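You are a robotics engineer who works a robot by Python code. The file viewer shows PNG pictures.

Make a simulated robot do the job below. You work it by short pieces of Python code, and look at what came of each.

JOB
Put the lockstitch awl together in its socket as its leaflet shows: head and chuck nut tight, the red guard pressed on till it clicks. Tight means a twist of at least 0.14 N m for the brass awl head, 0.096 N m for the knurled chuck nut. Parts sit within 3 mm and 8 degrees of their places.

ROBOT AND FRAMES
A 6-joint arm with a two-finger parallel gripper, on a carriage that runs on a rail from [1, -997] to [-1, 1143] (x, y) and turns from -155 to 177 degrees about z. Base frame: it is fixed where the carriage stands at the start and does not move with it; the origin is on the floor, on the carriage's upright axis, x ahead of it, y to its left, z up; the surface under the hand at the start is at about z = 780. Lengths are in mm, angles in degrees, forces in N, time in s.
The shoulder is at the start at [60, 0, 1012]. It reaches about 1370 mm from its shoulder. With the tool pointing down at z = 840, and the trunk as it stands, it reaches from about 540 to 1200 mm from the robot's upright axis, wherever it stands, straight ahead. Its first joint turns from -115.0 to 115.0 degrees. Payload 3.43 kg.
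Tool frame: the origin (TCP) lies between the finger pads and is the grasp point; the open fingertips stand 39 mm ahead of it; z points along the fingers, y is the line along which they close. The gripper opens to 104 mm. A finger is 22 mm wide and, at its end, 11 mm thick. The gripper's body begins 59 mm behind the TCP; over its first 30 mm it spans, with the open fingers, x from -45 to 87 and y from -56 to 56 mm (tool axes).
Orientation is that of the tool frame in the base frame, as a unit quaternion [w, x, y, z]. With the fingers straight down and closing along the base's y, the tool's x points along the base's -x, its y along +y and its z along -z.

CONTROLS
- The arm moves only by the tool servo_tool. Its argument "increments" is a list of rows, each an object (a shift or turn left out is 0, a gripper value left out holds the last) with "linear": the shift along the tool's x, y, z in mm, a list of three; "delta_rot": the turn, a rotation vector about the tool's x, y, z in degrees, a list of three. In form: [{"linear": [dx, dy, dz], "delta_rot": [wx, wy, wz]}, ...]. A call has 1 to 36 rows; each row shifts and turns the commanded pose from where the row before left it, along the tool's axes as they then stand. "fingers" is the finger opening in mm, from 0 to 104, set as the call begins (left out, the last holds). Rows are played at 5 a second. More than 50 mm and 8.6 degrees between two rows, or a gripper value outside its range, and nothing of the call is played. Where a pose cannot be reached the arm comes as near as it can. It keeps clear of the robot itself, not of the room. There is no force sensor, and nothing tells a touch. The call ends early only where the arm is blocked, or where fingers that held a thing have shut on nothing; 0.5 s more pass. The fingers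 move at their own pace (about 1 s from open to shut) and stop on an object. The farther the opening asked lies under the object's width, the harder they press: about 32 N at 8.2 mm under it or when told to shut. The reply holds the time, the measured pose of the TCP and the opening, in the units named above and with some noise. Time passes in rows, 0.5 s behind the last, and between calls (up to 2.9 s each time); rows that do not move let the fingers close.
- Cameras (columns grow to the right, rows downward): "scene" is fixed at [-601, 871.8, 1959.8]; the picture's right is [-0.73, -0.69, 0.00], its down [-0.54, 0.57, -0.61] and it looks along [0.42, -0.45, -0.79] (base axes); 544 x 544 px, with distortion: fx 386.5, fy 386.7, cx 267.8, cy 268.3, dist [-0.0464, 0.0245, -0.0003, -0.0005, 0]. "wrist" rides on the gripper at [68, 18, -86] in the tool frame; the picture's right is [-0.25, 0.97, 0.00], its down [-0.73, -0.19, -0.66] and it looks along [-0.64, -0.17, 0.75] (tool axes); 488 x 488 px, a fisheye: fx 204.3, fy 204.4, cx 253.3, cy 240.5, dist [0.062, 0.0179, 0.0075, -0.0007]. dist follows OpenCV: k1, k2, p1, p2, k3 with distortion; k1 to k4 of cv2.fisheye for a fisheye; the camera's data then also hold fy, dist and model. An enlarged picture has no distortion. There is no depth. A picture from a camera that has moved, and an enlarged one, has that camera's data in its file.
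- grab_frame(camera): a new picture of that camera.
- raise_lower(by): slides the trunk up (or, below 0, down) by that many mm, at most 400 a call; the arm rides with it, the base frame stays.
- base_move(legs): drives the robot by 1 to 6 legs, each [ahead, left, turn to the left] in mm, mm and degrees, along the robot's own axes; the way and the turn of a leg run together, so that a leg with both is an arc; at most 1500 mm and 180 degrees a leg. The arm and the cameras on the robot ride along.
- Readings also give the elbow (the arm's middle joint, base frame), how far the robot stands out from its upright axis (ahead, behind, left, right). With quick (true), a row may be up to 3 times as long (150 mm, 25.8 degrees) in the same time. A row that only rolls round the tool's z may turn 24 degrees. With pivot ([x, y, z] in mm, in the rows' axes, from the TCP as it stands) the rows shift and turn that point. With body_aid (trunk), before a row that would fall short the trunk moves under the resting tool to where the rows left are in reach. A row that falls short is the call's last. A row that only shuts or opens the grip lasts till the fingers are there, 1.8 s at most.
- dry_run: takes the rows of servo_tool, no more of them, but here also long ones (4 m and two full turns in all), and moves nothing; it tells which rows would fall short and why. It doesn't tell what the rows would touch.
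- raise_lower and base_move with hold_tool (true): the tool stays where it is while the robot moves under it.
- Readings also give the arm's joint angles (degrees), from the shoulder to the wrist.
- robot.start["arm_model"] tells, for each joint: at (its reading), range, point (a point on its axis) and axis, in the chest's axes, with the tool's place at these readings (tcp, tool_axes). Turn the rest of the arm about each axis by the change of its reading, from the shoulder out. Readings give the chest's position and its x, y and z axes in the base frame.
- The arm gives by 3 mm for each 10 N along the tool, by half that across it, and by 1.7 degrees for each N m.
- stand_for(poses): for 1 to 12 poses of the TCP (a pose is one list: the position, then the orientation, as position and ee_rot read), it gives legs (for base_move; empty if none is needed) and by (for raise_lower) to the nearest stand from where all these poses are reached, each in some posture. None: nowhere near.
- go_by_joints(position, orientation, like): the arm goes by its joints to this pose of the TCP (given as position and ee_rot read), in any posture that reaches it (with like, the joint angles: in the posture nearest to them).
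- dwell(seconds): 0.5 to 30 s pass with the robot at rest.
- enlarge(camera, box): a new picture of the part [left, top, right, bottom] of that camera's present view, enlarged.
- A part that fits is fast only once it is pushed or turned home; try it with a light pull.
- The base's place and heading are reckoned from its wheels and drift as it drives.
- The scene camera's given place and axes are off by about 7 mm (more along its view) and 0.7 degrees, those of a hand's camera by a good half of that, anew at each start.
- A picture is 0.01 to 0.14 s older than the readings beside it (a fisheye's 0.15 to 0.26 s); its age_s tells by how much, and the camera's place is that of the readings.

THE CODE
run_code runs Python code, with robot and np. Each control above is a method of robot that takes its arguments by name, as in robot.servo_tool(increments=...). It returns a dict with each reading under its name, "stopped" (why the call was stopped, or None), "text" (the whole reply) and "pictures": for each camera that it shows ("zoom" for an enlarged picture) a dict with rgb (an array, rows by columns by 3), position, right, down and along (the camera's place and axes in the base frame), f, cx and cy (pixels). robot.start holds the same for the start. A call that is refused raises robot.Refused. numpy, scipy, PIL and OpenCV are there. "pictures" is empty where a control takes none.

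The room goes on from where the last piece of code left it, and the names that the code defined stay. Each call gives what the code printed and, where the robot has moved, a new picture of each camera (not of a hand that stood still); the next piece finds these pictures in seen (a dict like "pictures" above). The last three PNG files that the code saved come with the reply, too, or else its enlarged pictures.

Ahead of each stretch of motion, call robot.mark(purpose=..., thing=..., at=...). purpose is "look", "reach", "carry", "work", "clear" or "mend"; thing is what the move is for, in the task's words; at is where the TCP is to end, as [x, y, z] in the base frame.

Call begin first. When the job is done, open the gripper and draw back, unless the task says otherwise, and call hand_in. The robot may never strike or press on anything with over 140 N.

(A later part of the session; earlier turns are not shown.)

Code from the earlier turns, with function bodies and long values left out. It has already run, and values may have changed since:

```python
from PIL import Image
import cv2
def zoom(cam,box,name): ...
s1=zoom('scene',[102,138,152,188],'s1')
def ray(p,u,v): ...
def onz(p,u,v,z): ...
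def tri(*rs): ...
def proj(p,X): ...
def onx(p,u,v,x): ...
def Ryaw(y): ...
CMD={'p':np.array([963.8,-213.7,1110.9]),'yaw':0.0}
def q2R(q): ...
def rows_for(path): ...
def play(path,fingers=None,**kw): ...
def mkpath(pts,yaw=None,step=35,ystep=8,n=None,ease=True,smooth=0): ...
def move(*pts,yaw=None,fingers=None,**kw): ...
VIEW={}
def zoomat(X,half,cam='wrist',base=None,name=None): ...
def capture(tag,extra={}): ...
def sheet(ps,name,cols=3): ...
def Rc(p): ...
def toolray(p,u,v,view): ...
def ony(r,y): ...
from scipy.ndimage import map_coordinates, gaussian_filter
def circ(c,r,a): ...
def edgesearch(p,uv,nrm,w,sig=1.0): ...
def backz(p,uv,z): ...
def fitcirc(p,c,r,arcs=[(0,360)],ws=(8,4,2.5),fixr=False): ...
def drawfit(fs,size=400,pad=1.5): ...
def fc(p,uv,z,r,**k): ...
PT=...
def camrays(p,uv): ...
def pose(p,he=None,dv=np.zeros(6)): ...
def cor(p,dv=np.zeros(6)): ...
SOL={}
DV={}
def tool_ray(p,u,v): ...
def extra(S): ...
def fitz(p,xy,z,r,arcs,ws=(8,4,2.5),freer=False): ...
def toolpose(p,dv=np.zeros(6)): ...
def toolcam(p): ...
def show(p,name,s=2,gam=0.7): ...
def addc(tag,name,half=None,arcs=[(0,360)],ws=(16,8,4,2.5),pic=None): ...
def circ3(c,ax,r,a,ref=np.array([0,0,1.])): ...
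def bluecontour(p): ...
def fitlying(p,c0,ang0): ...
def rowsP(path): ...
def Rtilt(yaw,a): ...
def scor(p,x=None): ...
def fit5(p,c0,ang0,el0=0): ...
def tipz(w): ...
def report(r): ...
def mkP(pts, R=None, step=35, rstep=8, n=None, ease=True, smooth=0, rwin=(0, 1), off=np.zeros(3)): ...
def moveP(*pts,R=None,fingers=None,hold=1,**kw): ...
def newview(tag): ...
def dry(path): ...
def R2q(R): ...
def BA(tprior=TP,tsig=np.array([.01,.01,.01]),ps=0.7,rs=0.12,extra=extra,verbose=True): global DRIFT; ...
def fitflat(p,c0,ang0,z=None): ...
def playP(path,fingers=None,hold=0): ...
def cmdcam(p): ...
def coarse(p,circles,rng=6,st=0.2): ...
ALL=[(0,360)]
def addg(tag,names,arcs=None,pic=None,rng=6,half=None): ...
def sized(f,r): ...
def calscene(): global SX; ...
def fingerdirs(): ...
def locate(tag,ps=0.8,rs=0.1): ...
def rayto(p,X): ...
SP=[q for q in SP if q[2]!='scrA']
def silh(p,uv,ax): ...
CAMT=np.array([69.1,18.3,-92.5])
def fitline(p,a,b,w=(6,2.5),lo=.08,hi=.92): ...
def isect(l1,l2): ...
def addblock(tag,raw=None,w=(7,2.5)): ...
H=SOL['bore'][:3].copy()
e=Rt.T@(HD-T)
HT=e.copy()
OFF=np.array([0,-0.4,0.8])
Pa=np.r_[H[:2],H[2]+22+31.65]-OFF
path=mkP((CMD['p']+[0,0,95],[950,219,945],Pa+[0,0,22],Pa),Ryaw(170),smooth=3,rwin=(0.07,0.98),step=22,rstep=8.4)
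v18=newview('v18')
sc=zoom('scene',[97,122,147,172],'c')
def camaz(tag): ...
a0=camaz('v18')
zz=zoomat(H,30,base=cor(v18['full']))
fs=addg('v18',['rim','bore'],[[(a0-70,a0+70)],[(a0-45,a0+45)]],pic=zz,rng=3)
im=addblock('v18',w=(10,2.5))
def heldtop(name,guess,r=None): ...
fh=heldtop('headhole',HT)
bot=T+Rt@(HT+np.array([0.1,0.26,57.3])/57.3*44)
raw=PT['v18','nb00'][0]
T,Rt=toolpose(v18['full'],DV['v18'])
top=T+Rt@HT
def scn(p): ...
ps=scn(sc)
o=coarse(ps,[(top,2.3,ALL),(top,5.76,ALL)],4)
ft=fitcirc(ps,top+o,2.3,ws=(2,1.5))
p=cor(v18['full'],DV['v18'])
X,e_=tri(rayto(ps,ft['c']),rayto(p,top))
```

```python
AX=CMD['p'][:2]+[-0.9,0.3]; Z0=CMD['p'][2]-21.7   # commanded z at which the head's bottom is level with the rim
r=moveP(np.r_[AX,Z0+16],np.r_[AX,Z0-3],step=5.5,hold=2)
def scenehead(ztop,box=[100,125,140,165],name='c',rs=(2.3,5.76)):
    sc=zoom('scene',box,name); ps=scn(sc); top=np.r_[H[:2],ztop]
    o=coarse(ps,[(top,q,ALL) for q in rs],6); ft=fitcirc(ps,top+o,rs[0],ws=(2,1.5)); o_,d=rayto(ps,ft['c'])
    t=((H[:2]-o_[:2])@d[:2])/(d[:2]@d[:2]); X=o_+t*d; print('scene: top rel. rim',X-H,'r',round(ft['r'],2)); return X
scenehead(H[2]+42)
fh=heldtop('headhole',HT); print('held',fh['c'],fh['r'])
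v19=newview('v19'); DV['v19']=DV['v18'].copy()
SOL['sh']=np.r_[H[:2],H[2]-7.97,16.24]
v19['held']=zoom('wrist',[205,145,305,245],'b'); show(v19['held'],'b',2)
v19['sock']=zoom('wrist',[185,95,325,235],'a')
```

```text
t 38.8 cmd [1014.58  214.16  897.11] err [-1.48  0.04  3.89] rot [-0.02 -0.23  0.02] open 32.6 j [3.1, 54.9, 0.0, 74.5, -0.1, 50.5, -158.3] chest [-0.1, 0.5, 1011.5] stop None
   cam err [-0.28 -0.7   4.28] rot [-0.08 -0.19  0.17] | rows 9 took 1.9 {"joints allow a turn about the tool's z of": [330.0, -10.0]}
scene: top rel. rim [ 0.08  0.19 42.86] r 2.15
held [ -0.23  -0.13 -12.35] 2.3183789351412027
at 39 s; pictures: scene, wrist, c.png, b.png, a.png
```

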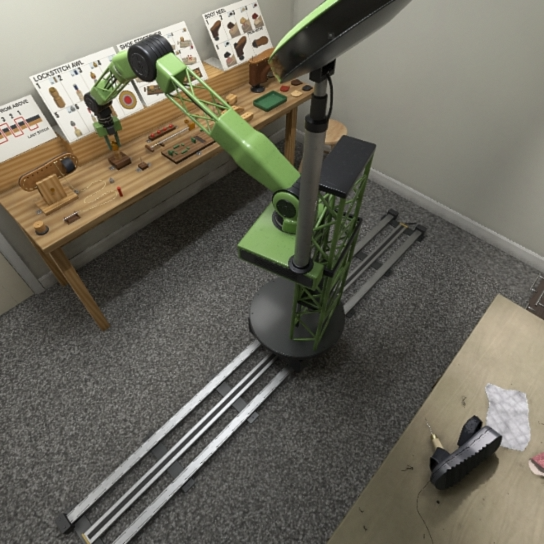

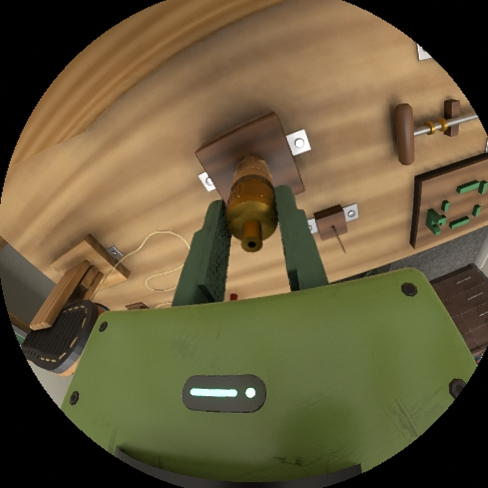

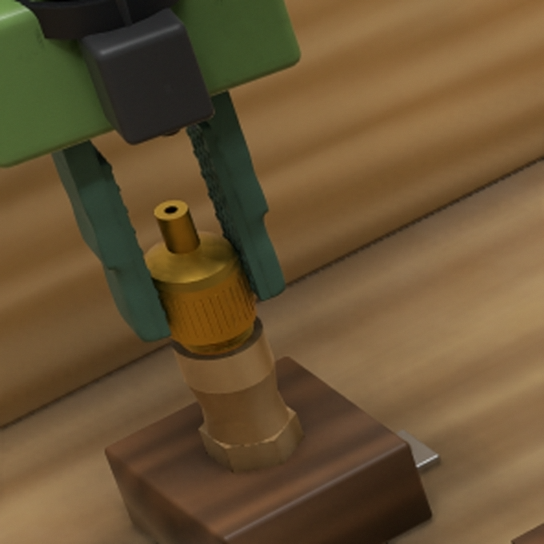

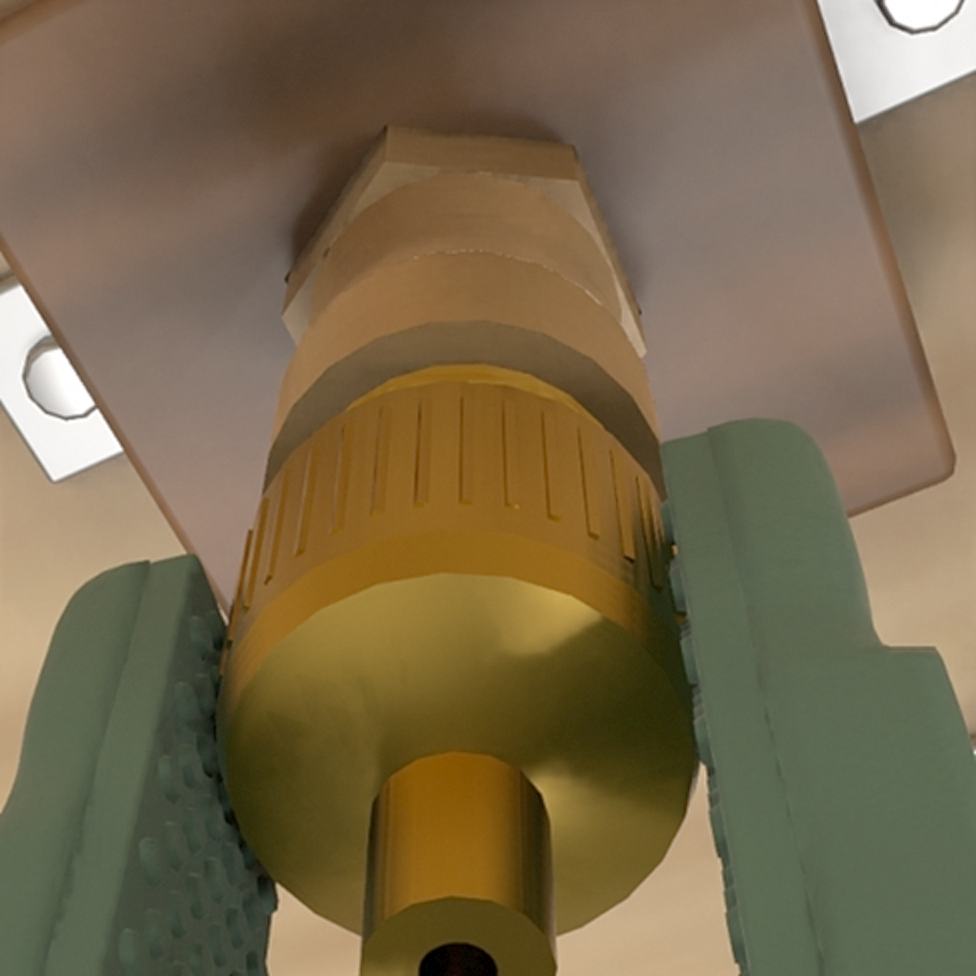

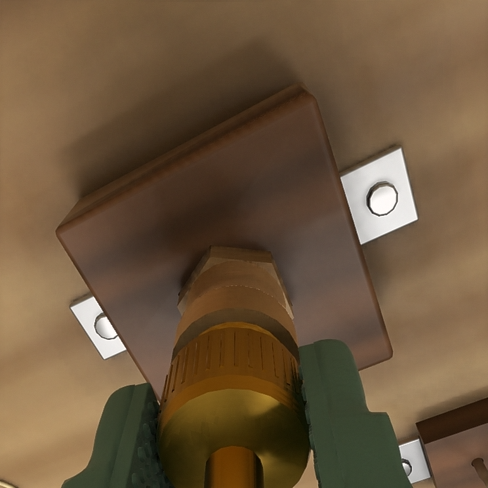

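```python
def rollpath(deg,step=22,dz=0):
    return mkP((CMD['p']+[0,0,dz],),[0,0,deg],rstep=step)
def yawnow(): return np.degrees(np.arctan2(-CMD['R'][1,0],-CMD['R'][0,0]))
robot.mark(purpose='work',thing='brass awl head',at=[float(AX[0]),float(AX[1]),float(Z0-8)])
r=playP(rollpath(170),hold=2)
scenehead(H[2]+42)
fh=heldtop('headhole',HT); print('held',fh['c'],fh['r'])
v20=newview('v20')
v20['held']=zoom('wrist',[205,145,305,245],'b'); show(v20['held'],'b',2)
```

```text
t 41.7 cmd [1014.58  214.16  897.11] err [ 0.42  0.14 -1.01] rot [ 0.11 -0.23  0.23] open 32.6 j [3.2, 55.0, 0.0, 74.7, 0.1, 50.1, 11.4] chest [0.3, 0.6, 1011.4] stop None
   cam err [-0.78 -1.04  0.12] rot [ 0.05 -0.26  0.07] | rows 12 took 2.9 {"joints allow a turn about the tool's z of": [160.0, -180.0]}
scene: top rel. rim [-0.14 -0.34 39.42] r 2.16
held [ -0.02  -0.05 -12.35] 2.3212010700651
at 42 s; pictures: scene, wrist, c.png, b.png
```

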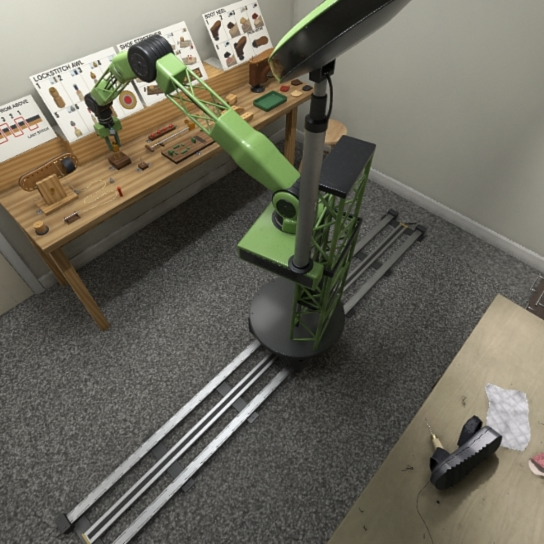

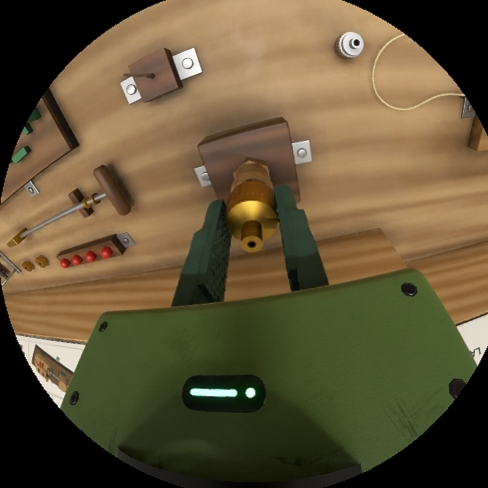

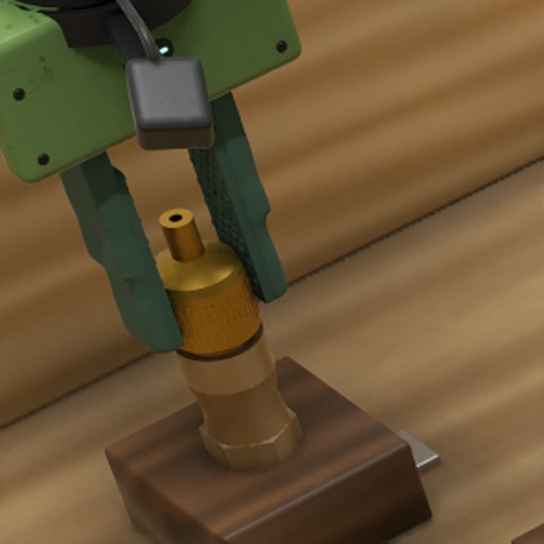

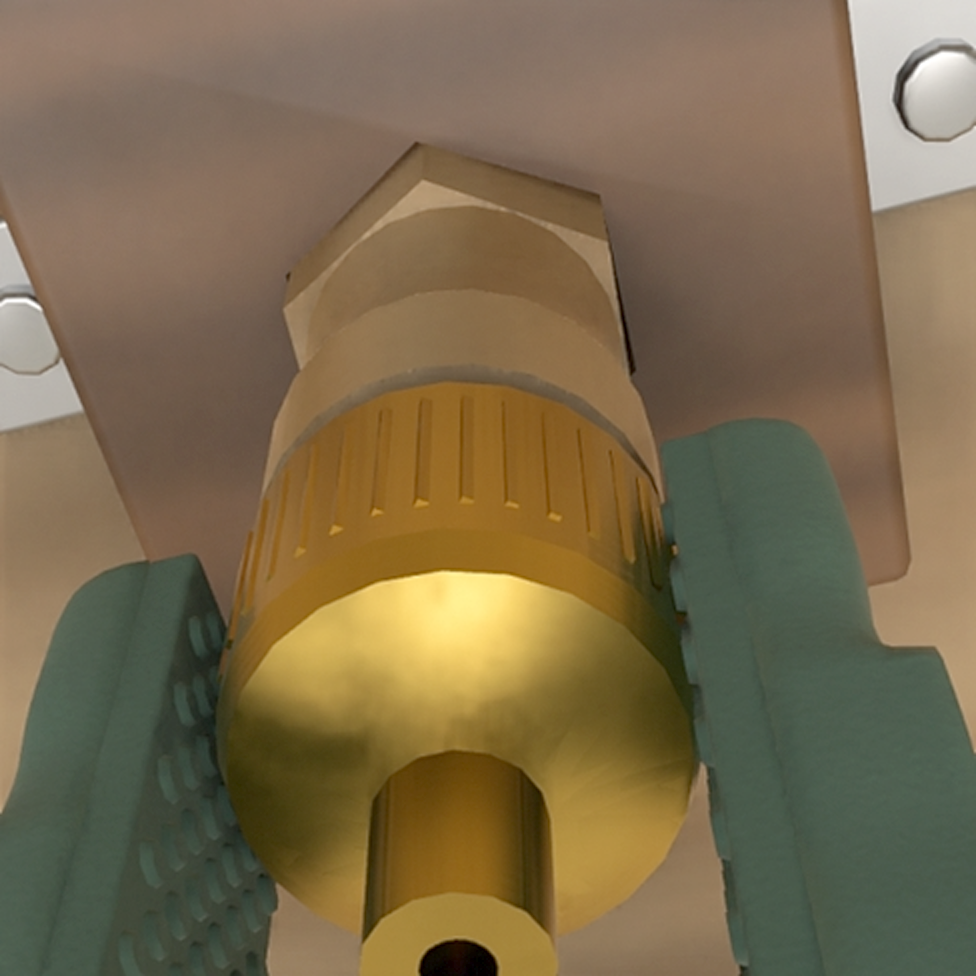

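```python
def loc(tag,nut=True,block=True):
    v=newview(tag)
    if nut: addg(tag,['nuthole']); locate(tag,ps=1.5)
    im=None
    if block:
        addblock(tag,w=(10,2.5)); locate(tag,ps=1.5); im=addblock(tag,w=(4,2)); locate(tag,ps=1.5)
    T,Rt=toolpose(v['full'],DV[tag]); return T,Rt,im
T,Rt,im=loc('v20'); print('top',T+Rt@HT-H)
r=playP([(CMD['p']+[0,0,-1.3],CMD['R']),(CMD['p']+[0,0,-2.6],CMD['R'])],hold=1)
T,Rt,im2=loc('v21'); print('top',T+Rt@HT-H)
scenehead(H[2]+39)
sheet([im,im2],'a',2)
```

```text
v20 nuthole [-0.83 -0.37  0.  ] 2.641 2.697 0.009
v20 dv [ 1.06 -0.77  2.21  0.02 -0.01 -0.01] tool-cmd [ 0.29 -1.79  2.34] [ 0.06 -0.27  0.06]
v20 block inliers [50, 50, 50, 44]
v20 dv [ 0.72 -0.06  0.46  0.04  0.01 -0.12] tool-cmd [-0.11 -1.19  0.56] [ 0.08 -0.25 -0.05]
v20 block inliers [50, 50, 50, 43]
v20 dv [ 0.72 -0.05  0.43  0.04  0.01 -0.12] tool-cmd [-0.12 -1.17  0.53] [ 0.09 -0.25 -0.05]
top [-0.97 -0.58 41.03]
t 42.3 cmd [1014.58  214.16  894.51] err [ 0.32 -0.06  1.49] rot [ 0.11 -0.23  0.23] open 32.6 j [3.3, 55.0, 0.0, 74.7, 0.2, 50.0, 11.3] chest [0.1, 0.5, 1011.6] stop None
   cam err [-0.82 -1.27  2.65] rot [ 0.13 -0.3   0.11] | rows 3 took 0.6 {"joints allow a turn about the tool's z of": [160.0, -180.0]}
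v21 nuthole [-0.61 -0.17  0.  ] 2.642 2.697 0.023
v21 dv [ 0.85 -0.98  2.26  0.01 -0.01 -0.  ] tool-cmd [ 0.05 -2.24  4.92] [ 0.14 -0.31  0.1 ]
v21 block inliers [50, 50, 50, 43]
v21 dv [ 0.57 -0.14  0.13  0.06 -0.   -0.04] tool-cmd [-0.26 -1.37  2.76] [ 0.18 -0.3   0.07]
v21 block inliers [50, 50, 50, 43]
v21 dv [ 0.56 -0.12  0.09  0.06 -0.   -0.04] tool-cmd [-0.26 -1.34  2.72] [ 0.18 -0.3   0.07]
top [-1.13 -0.78 40.62]
scene: top rel. rim [-0.23 -0.58 39.34] r 2.16
at 42 s; pictures: scene, wrist, c.png, a.png
```

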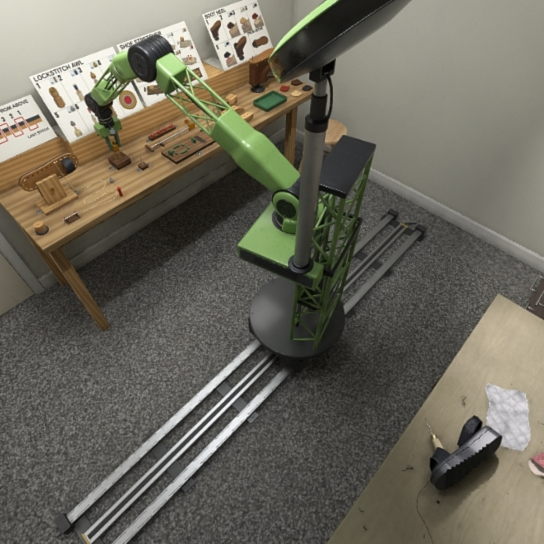

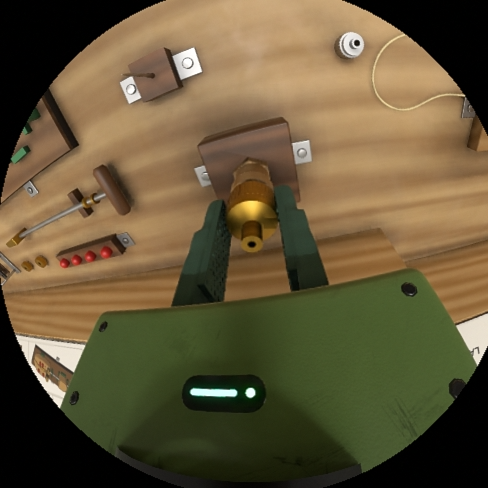

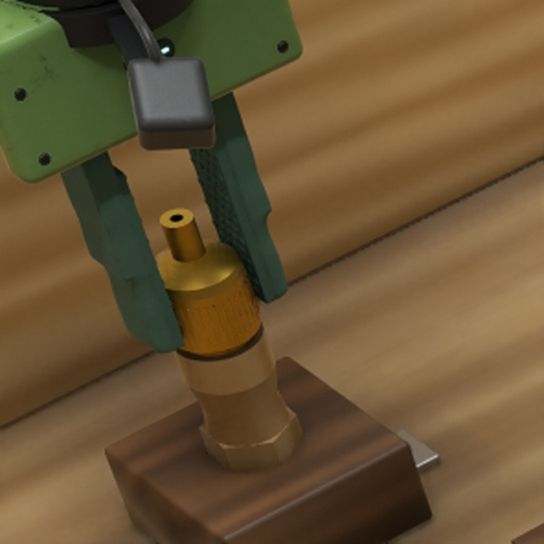

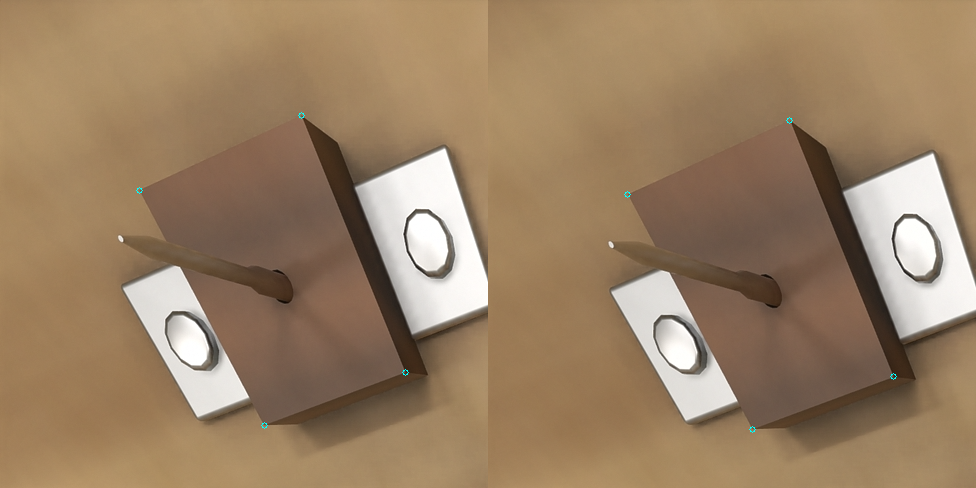

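```python
AX=AX+[0.4,0.4]
path=rollpath(155); 
path=[(np.r_[AX,p_[2]],R_) for p_,R_ in path]
print([round(q['delta_rot'][2],1) for q in rowsP(path)[0]])
r=playP(path,hold=2)
scenehead(H[2]+39)
fh=heldtop('headhole',HT); print('held',fh['c'],fh['r'])
v22=newview('v22')
v22['held']=zoom('wrist',[205,145,305,245],'b'); show(v22['held'],'b',2)
```

```text
[8.4, 16.8, 20.9, 20.9, 20.9, 20.9, 20.9, 16.8, 8.4]
t 44.9 cmd [1014.98  214.56  894.51] err [-0.18  0.54  1.79] rot [-0.17 -0.27 -0.18] open 32.6 j [3.1, 55.1, 0.0, 74.6, -0.3, 50.1, 167.2] chest [0.0, 0.4, 1011.5] stop None
   cam err [-0.8  -1.55  1.95] rot [-0.11 -0.25 -0.27] | rows 11 took 2.6 {"joints allow a turn about the tool's z of": [0.0, -340.0]}
scene: top rel. rim [ 0.12  0.3  38.72] r 2.17
held [ -0.09  -0.05 -12.35] 2.3230027278994547
at 45 s; pictures: scene, wrist, c.png, b.png
```

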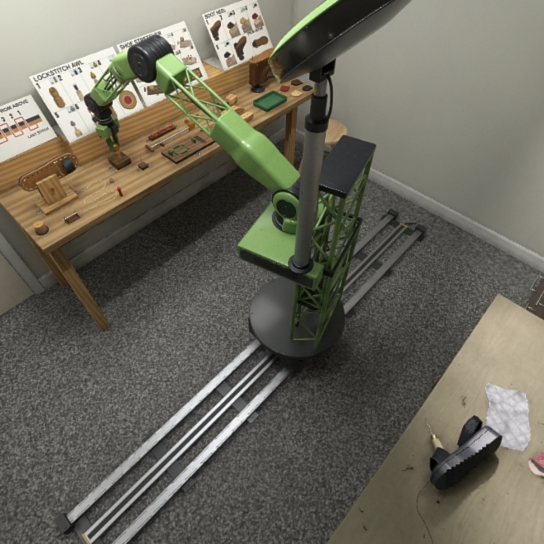

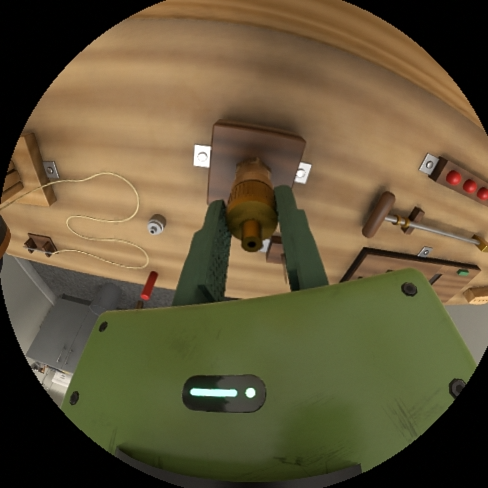

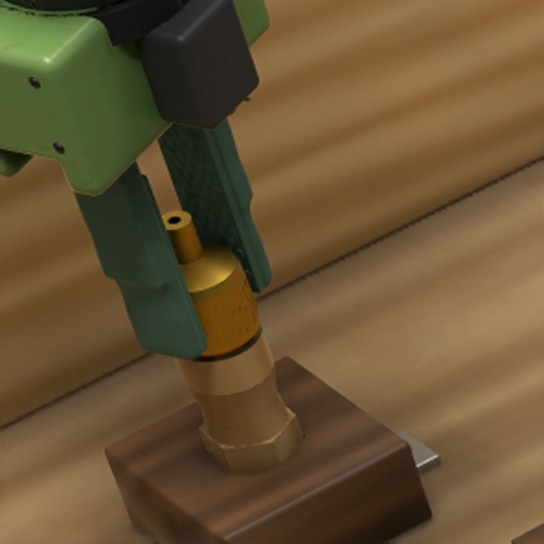

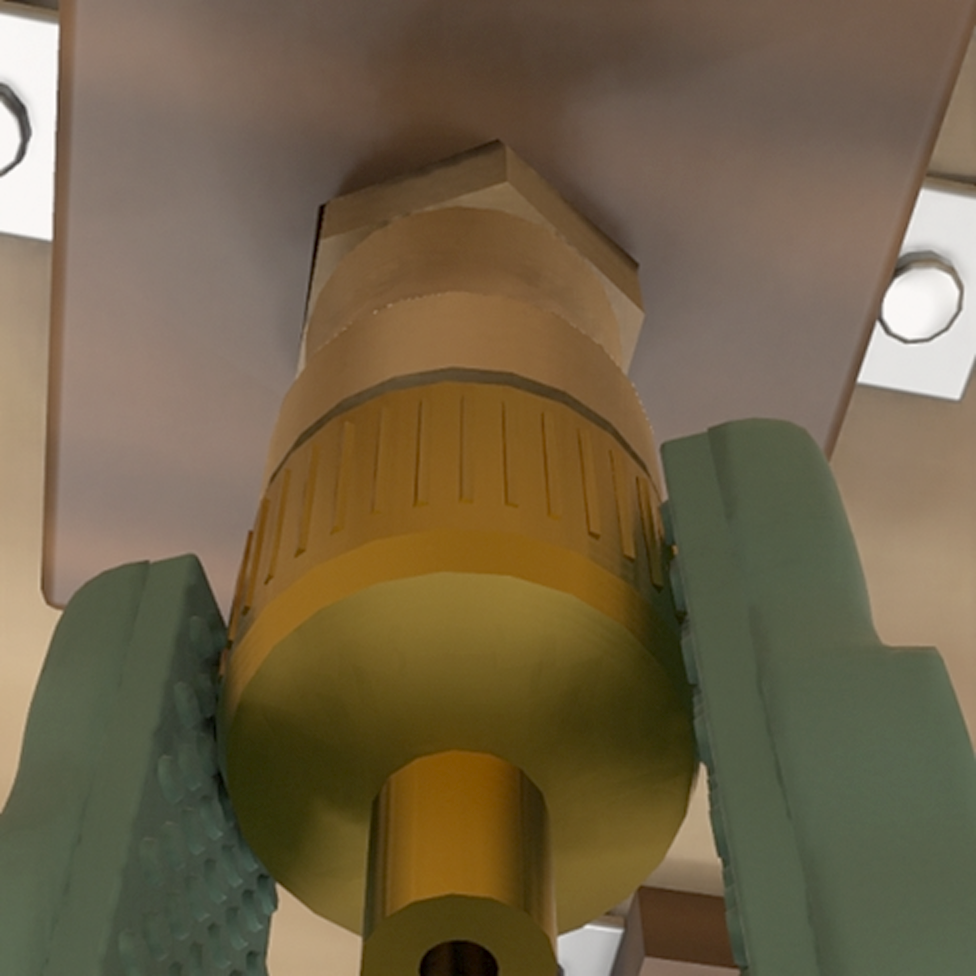

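```python
def rewind(to,opening,dz=0):
    deg=to-YAW[0]; path=rollpath(-deg,23.5); z=CMD['p'][2]+dz
    path=[(np.r_[AX,z],CMD['R'])]+[(np.r_[AX,z],R_) for p_,R_ in path]
    r=playP(path,fingers=opening,hold=0); YAW[0]=to; return r
def stroke(deg,dz=0,step=21,hold=2):
    z=CMD['p'][2]+dz; path=[(np.r_[AX,z],R_) for p_,R_ in rollpath(deg,step)]
    r=playP(path,hold=hold); YAW[0]-=deg; return r
YAW=[-155.]
rewind(178,42,dz=1.6)
r=playP([],fingers=29.7,hold=2)
pa=zoom('wrist',[205,165,305,265],'b'); scenehead(H[2]+39)
stroke(333,dz=-1.6)
pb=zoom('wrist',[205,165,305,265],'b'); scenehead(H[2]+38)
show(np.hstack([pa['rgb'],pb['rgb']]),'b',1.5)
```

```text
t 49.3 cmd [1014.98  214.56  896.11] err [-0.08  0.14  0.59] rot [0.12 0.23 0.17] open 42.4 j [3.2, 55.2, 0.0, 74.3, 0.1, 50.6, -166.5] chest [0.2, 0.5, 1011.5] stop None
   cam err [-0.76 -1.5   0.92] rot [0.21 0.19 0.13] | rows 17 took 4.4 {"joints allow a turn about the tool's z of": [330.0, 0.0]}
t 50.0 cmd [1014.98  214.56  896.11] err [-0.08  0.14  0.59] rot [0.   0.23 0.17] open 32.7 j [3.2, 55.2, 0.0, 74.3, 0.1, 50.6, -166.5] chest [0.2, 0.5, 1011.5] stop None
   cam err [-0.78 -1.47  0.91] rot [0.18 0.19 0.16] | rows 2 took 0.7 {"joints allow a turn about the tool's z of": [330.0, 0.0]}
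scene: top rel. rim [-0.   -0.01 39.11] r 2.14
t 54.5 cmd [1014.98  214.56  894.51] err [-0.08 -1.46  0.59] rot [0.09 0.14 0.07] open 32.7 j [3.2, 55.3, 0.0, 74.3, 0.1, 50.6, 166.7] chest [0.2, 0.5, 1011.5] stop None
   cam err [-0.17 -1.93  1.  ] rot [ 0.03  0.23 -0.03] | rows 20 took 4.5 {"joints allow a turn about the tool's z of": [0.0, -340.0]}
scene: top rel. rim [ 0.15  0.37 37.94] r 2.16
at 55 s; pictures: scene, wrist, c.png, b.png
```

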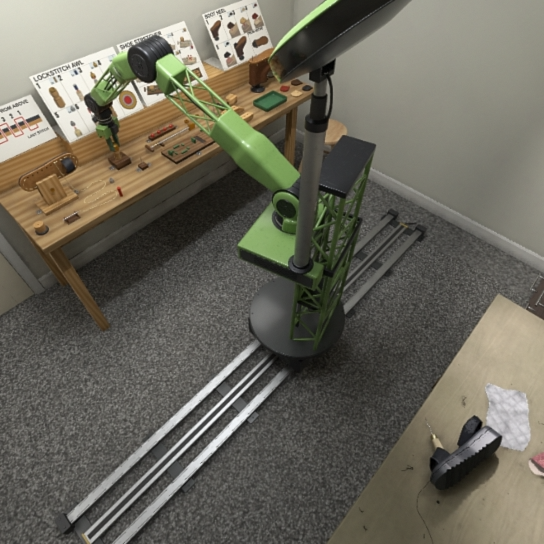

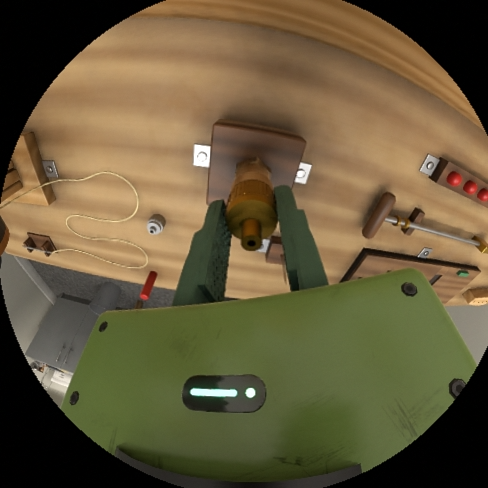

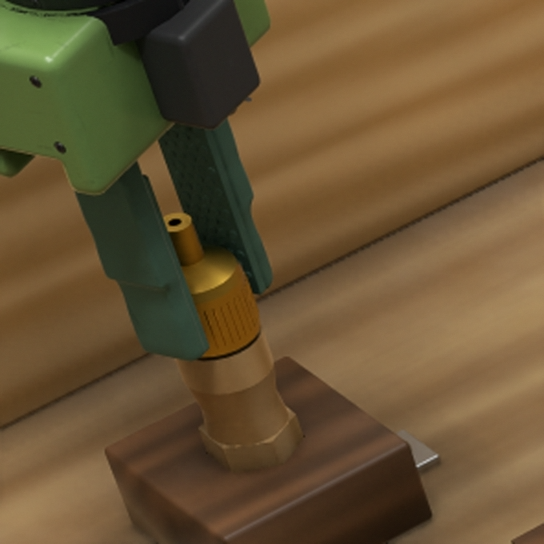

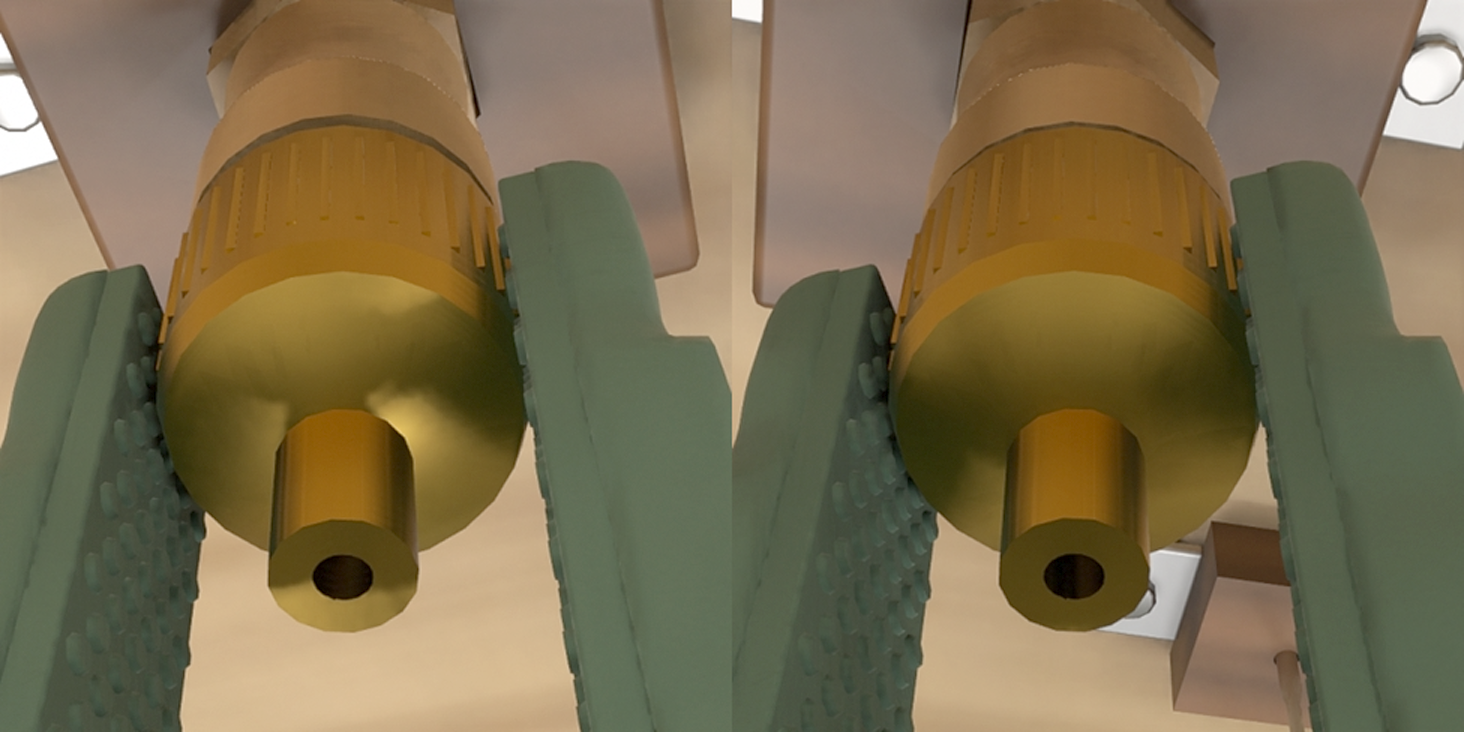

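```python
def unwrap(raw,c,r,z0,z1,span=75):
    p=toolcam(raw); a0=np.arctan2(CAMT[1],CAMT[0]); a=a0+np.radians(np.linspace(-span,span,span*8+1)); zs=np.linspace(z0,z1,90)
    uv=np.array([proj(p,circ(np.r_[c[:2],z],r,a)) for z in zs]).astype(np.float32)
    im=cv2.remap(raw['rgb'],uv[...,0],uv[...,1],cv2.INTER_CUBIC).astype(float).mean(-1)
    hp=im-gaussian_filter(im,(0,12)); return np.clip(128+hp*7,0,255).astype(np.uint8)
def heldpic(): return zoom('wrist',[210,170,295,255],'z')
def strips(ps,r,z0,z1,name='a'): Image.fromarray(cv2.resize(np.vstack([unwrap(q,np.zeros(2),r,z0,z1) for q in ps]),None,fx=2,fy=1.5)).save(name+'.png')
rewind(178,42,dz=0.4)
r=playP([],fingers=29.7,hold=2)
K=[heldpic()]
stroke(178,dz=-1.0)
K.append(heldpic()); scenehead(H[2]+37)
show(np.hstack([k['rgb'] for k in K]),'b',1.5); strips(K,16.5,5,31)
```

```text
t 59.4 cmd [1014.98  214.56  894.91] err [-0.28 -0.66  1.29] rot [-0.11  0.    0.28] open 42.3 j [3.1, 55.2, 0.0, 74.4, -0.1, 50.4, -166.4] chest [0.2, 0.5, 1011.5] stop None
   cam err [-0.77 -1.67  1.22] rot [-0.02  0.09  0.31] | rows 17 took 4.9 {"joints allow a turn about the tool's z of": [330.0, 0.0]}
t 60.1 cmd [1014.98  214.56  894.91] err [-1.18 -0.76  0.29] rot [-0.11  0.    0.28] open 32.8 j [3.2, 55.2, 0.0, 74.6, -0.1, 50.3, -166.4] chest [0.2, 0.5, 1011.5] stop None
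   cam err [-0.34 -1.94 -0.01] rot [ 0.08 -0.05  0.25] | rows 2 took 0.7 {"joints allow a turn about the tool's z of": [330.0, 0.0]}
t 62.9 cmd [1014.98  214.56  893.91] err [-0.38 -0.36  0.89] rot [-0.   -0.23  0.11] open 32.8 j [3.2, 55.2, 0.0, 74.6, -0.1, 50.1, 11.7] chest [0.2, 0.5, 1011.5] stop None
   cam err [ 0.95 -0.04  0.39] rot [-0.05 -0.29  0.03] | rows 13 took 2.8 {"joints allow a turn about the tool's z of": [160.0, -180.0]}
scene: top rel. rim [-0.06 -0.14 36.2 ] r 2.18
at 63 s; pictures: scene, wrist, c.png, b.png, a.png
```

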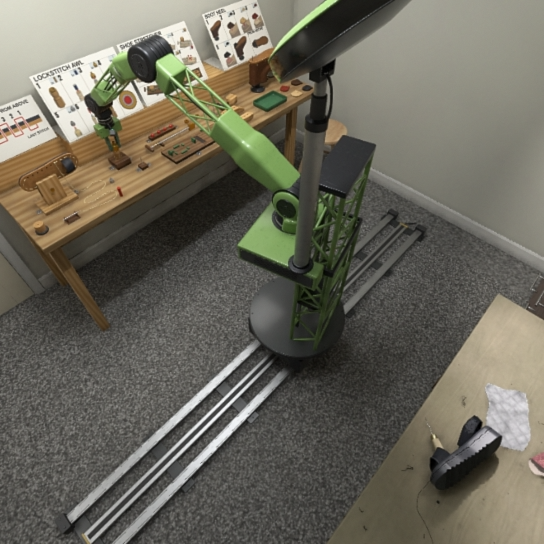

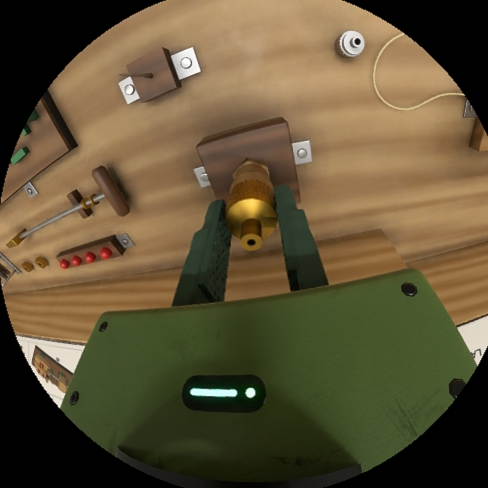

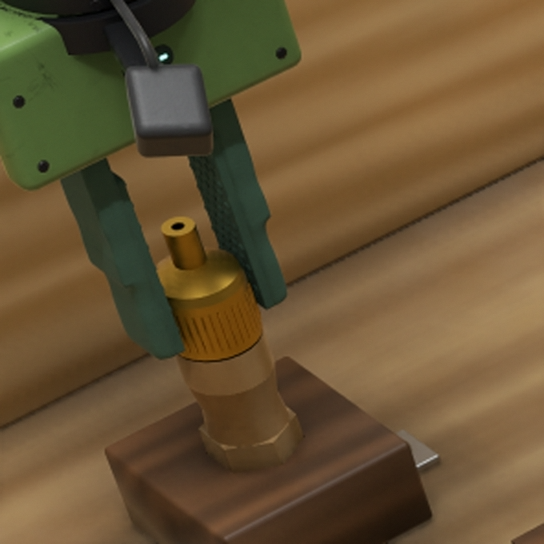

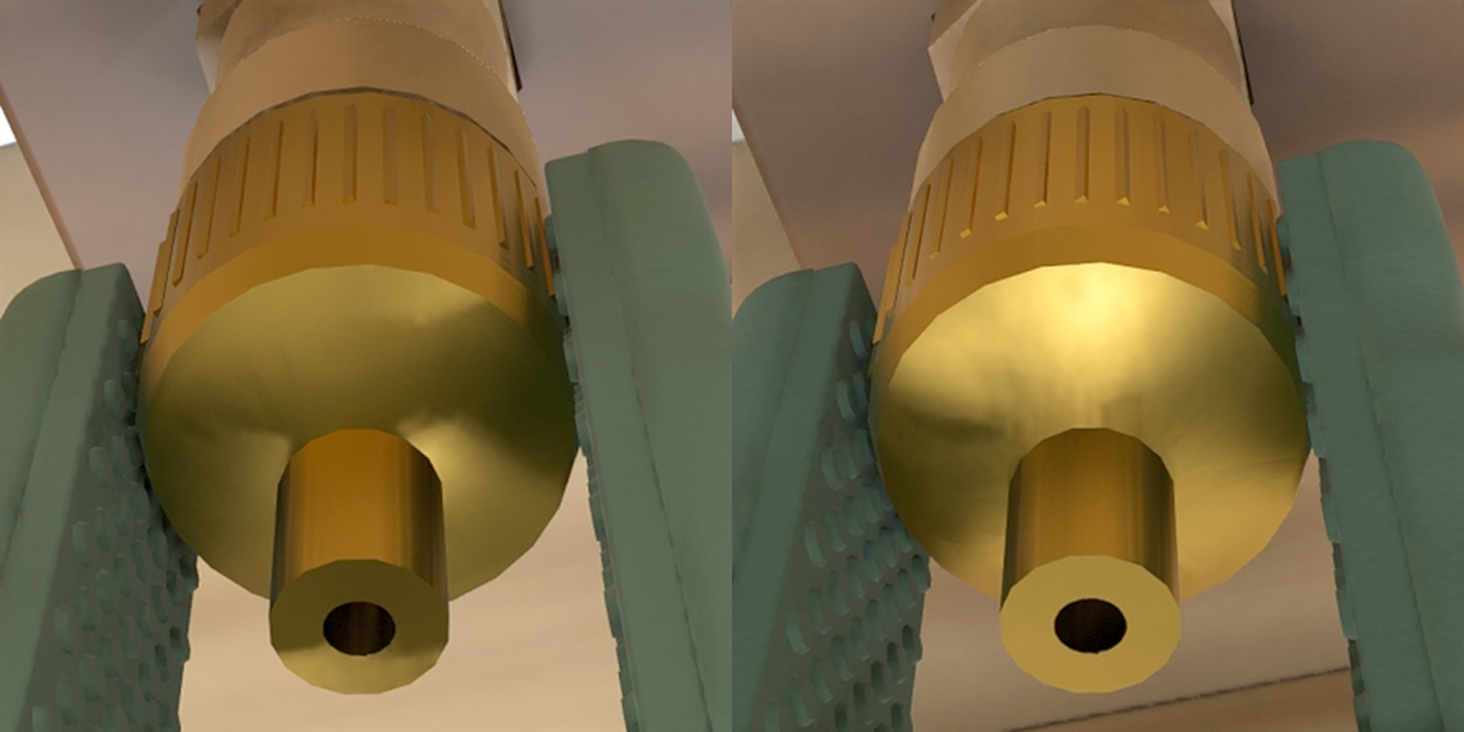

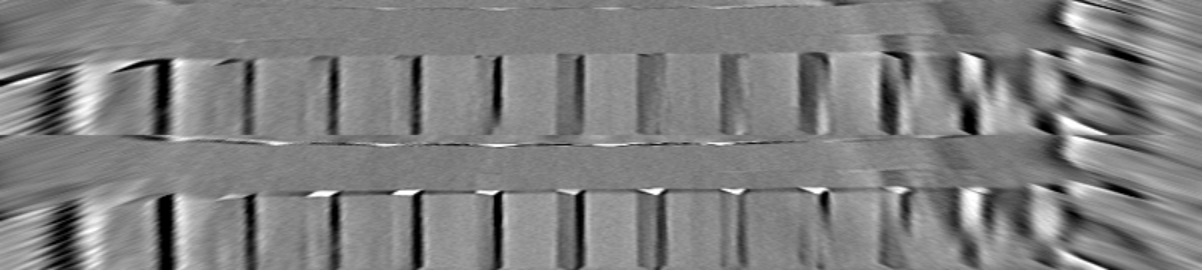

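```python
stroke(155,dz=-0.5,step=18)
K.append(heldpic()); scenehead(H[2]+37)
show(np.hstack([k['rgb'] for k in K[-2:]]),'b',1.5); strips(K,16.5,5,31)
```

```text
t 65.6 cmd [1014.98  214.56  893.41] err [-0.38  0.04  0.49] rot [0.09 0.14 0.07] open 32.8 j [3.2, 55.3, 0.0, 74.5, 0.2, 50.3, 166.5] chest [0.2, 0.5, 1011.5] stop None
   cam err [ 0.33 -2.45  1.3 ] rot [0.15 0.18 0.05] | rows 13 took 2.7 {"joints allow a turn about the tool's z of": [0.0, -340.0]}
scene: top rel. rim [ 0.19  0.47 36.3 ] r 2.12
at 66 s; pictures: scene, wrist, c.png, b.png, a.png
```

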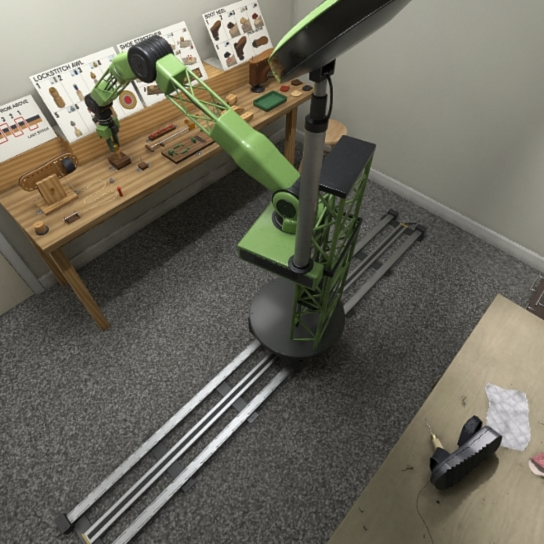

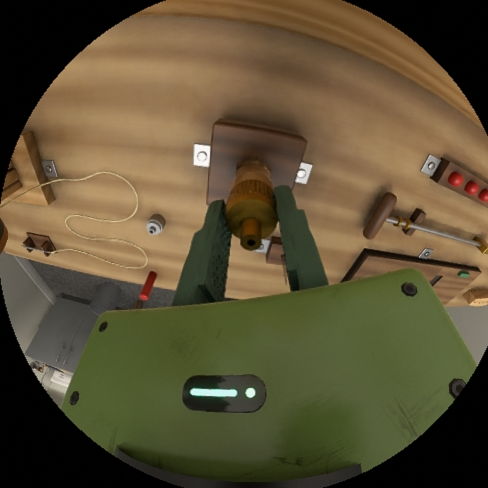

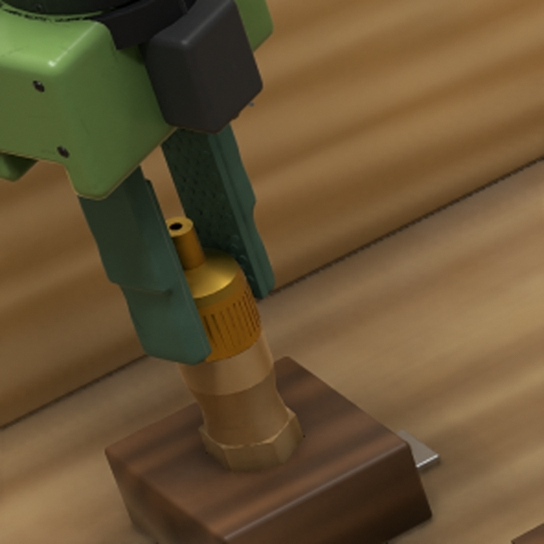

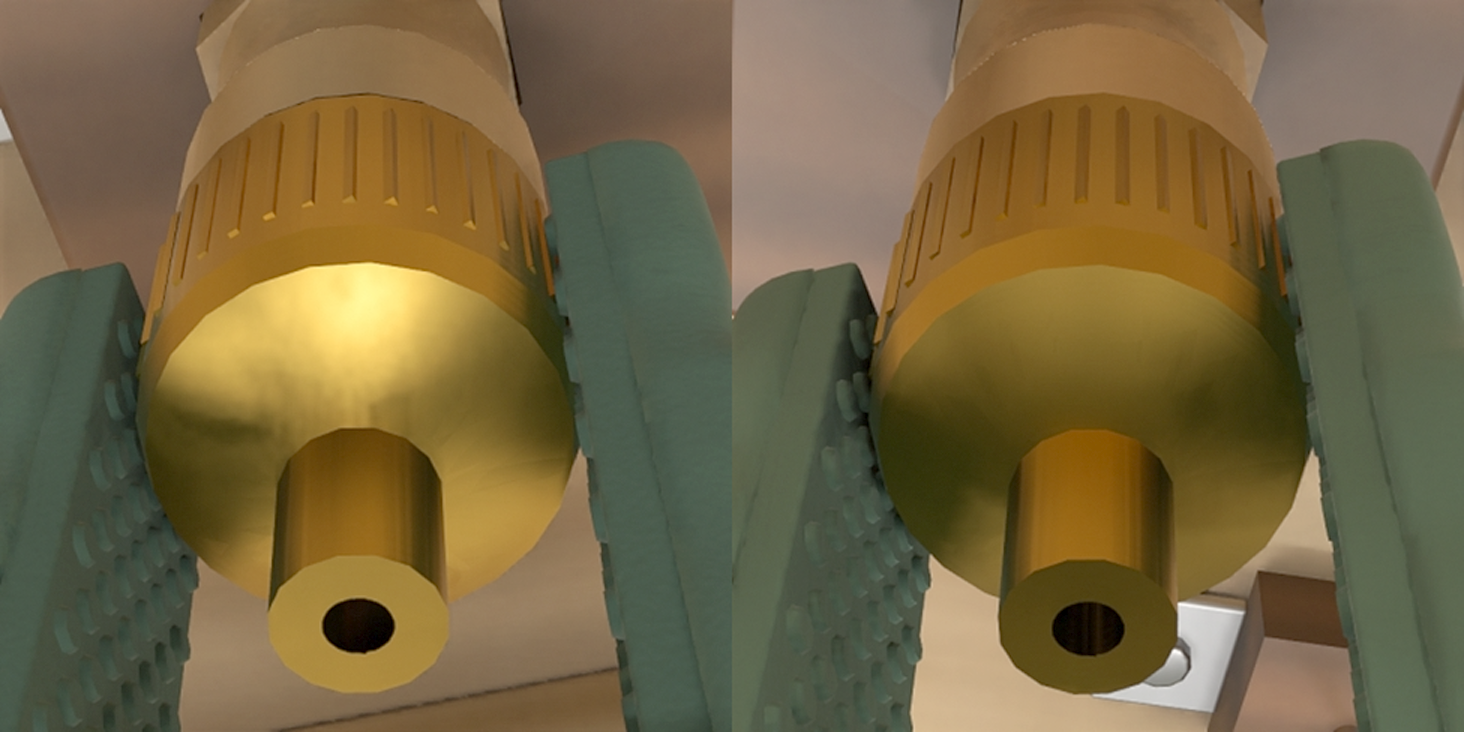

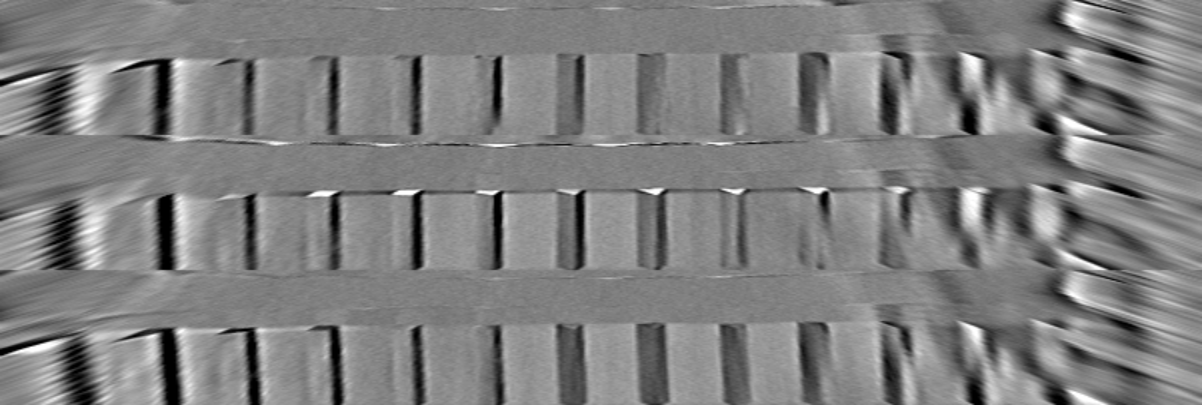

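```python
rewind(65,42,dz=0.0)
r=playP([],fingers=29.7,hold=2)
K=[heldpic()]
stroke(65,dz=-0.3,step=12,hold=2)
K.append(heldpic()); scenehead(H[2]+36)
show(np.hstack([k['rgb'] for k in K[-2:]]),'b',1.5); strips(K,16.5,5,31)
T,Rt,im=loc('v23')
```

```text
t 69.2 cmd [1014.98  214.56  893.41] err [-1.48 -0.46 -1.21] rot [ 0.32 -0.07  0.25] open 42.0 j [3.2, 55.2, 0.0, 74.7, 0.3, 50.0, -53.7] chest [0.3, 0.5, 1011.5] stop None
   cam err [-1.95 -1.36  0.63] rot [ 0.19 -0.16  0.23] | rows 12 took 3.6 {"joints allow a turn about the tool's z of": [220.0, -120.0]}
t 70.8 cmd [1014.98  214.56  893.41] err [-1.58 -0.36 -0.91] rot [ 0.22 -0.13  0.25] open 32.7 j [3.2, 55.2, 0.0, 74.7, 0.2, 50.0, -53.7] chest [0.4, 0.5, 1011.5] stop None
   cam err [-2.03 -1.18  0.91] rot [ 0.17 -0.17  0.25] | rows 2 took 1.6 {"joints allow a turn about the tool's z of": [220.0, -120.0]}
t 72.9 cmd [1014.98  214.56  893.11] err [ 0.22  0.14 -0.21] rot [-0.11 -0.11 -0.11] open 32.7 j [3.1, 55.2, 0.0, 74.6, -0.2, 50.0, 11.9] chest [0.3, 0.5, 1011.5] stop None
   cam err [-0.41  0.25  1.35] rot [-0.18 -0.14 -0.07] | rows 10 took 2.1 {"joints allow a turn about the tool's z of": [160.0, -180.0]}
scene: top rel. rim [ 0.37  0.92 36.94] r 2.14
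v23 nuthole [-0.69  0.62  0.  ] 2.658 2.697 0.017
v23 dv [ 0.84 -1.34  1.5  -0.   -0.01 -0.  ] tool-cmd [ 0.45 -1.09  2.86] [-0.18 -0.15 -0.07]
v23 block inliers [50, 50, 50, 41]
v23 dv [ 0.44 -0.62 -0.38  0.03  0.   -0.13] tool-cmd [-0.02 -0.47  0.95] [-0.15 -0.14 -0.2 ]
v23 block inliers [50, 50, 50, 44]
v23 dv [ 0.44 -0.62 -0.39  0.03  0.   -0.13] tool-cmd [-0.02 -0.47  0.95] [-0.15 -0.14 -0.2 ]
at 73 s; pictures: scene, wrist, c.png, b.png, a.png
```

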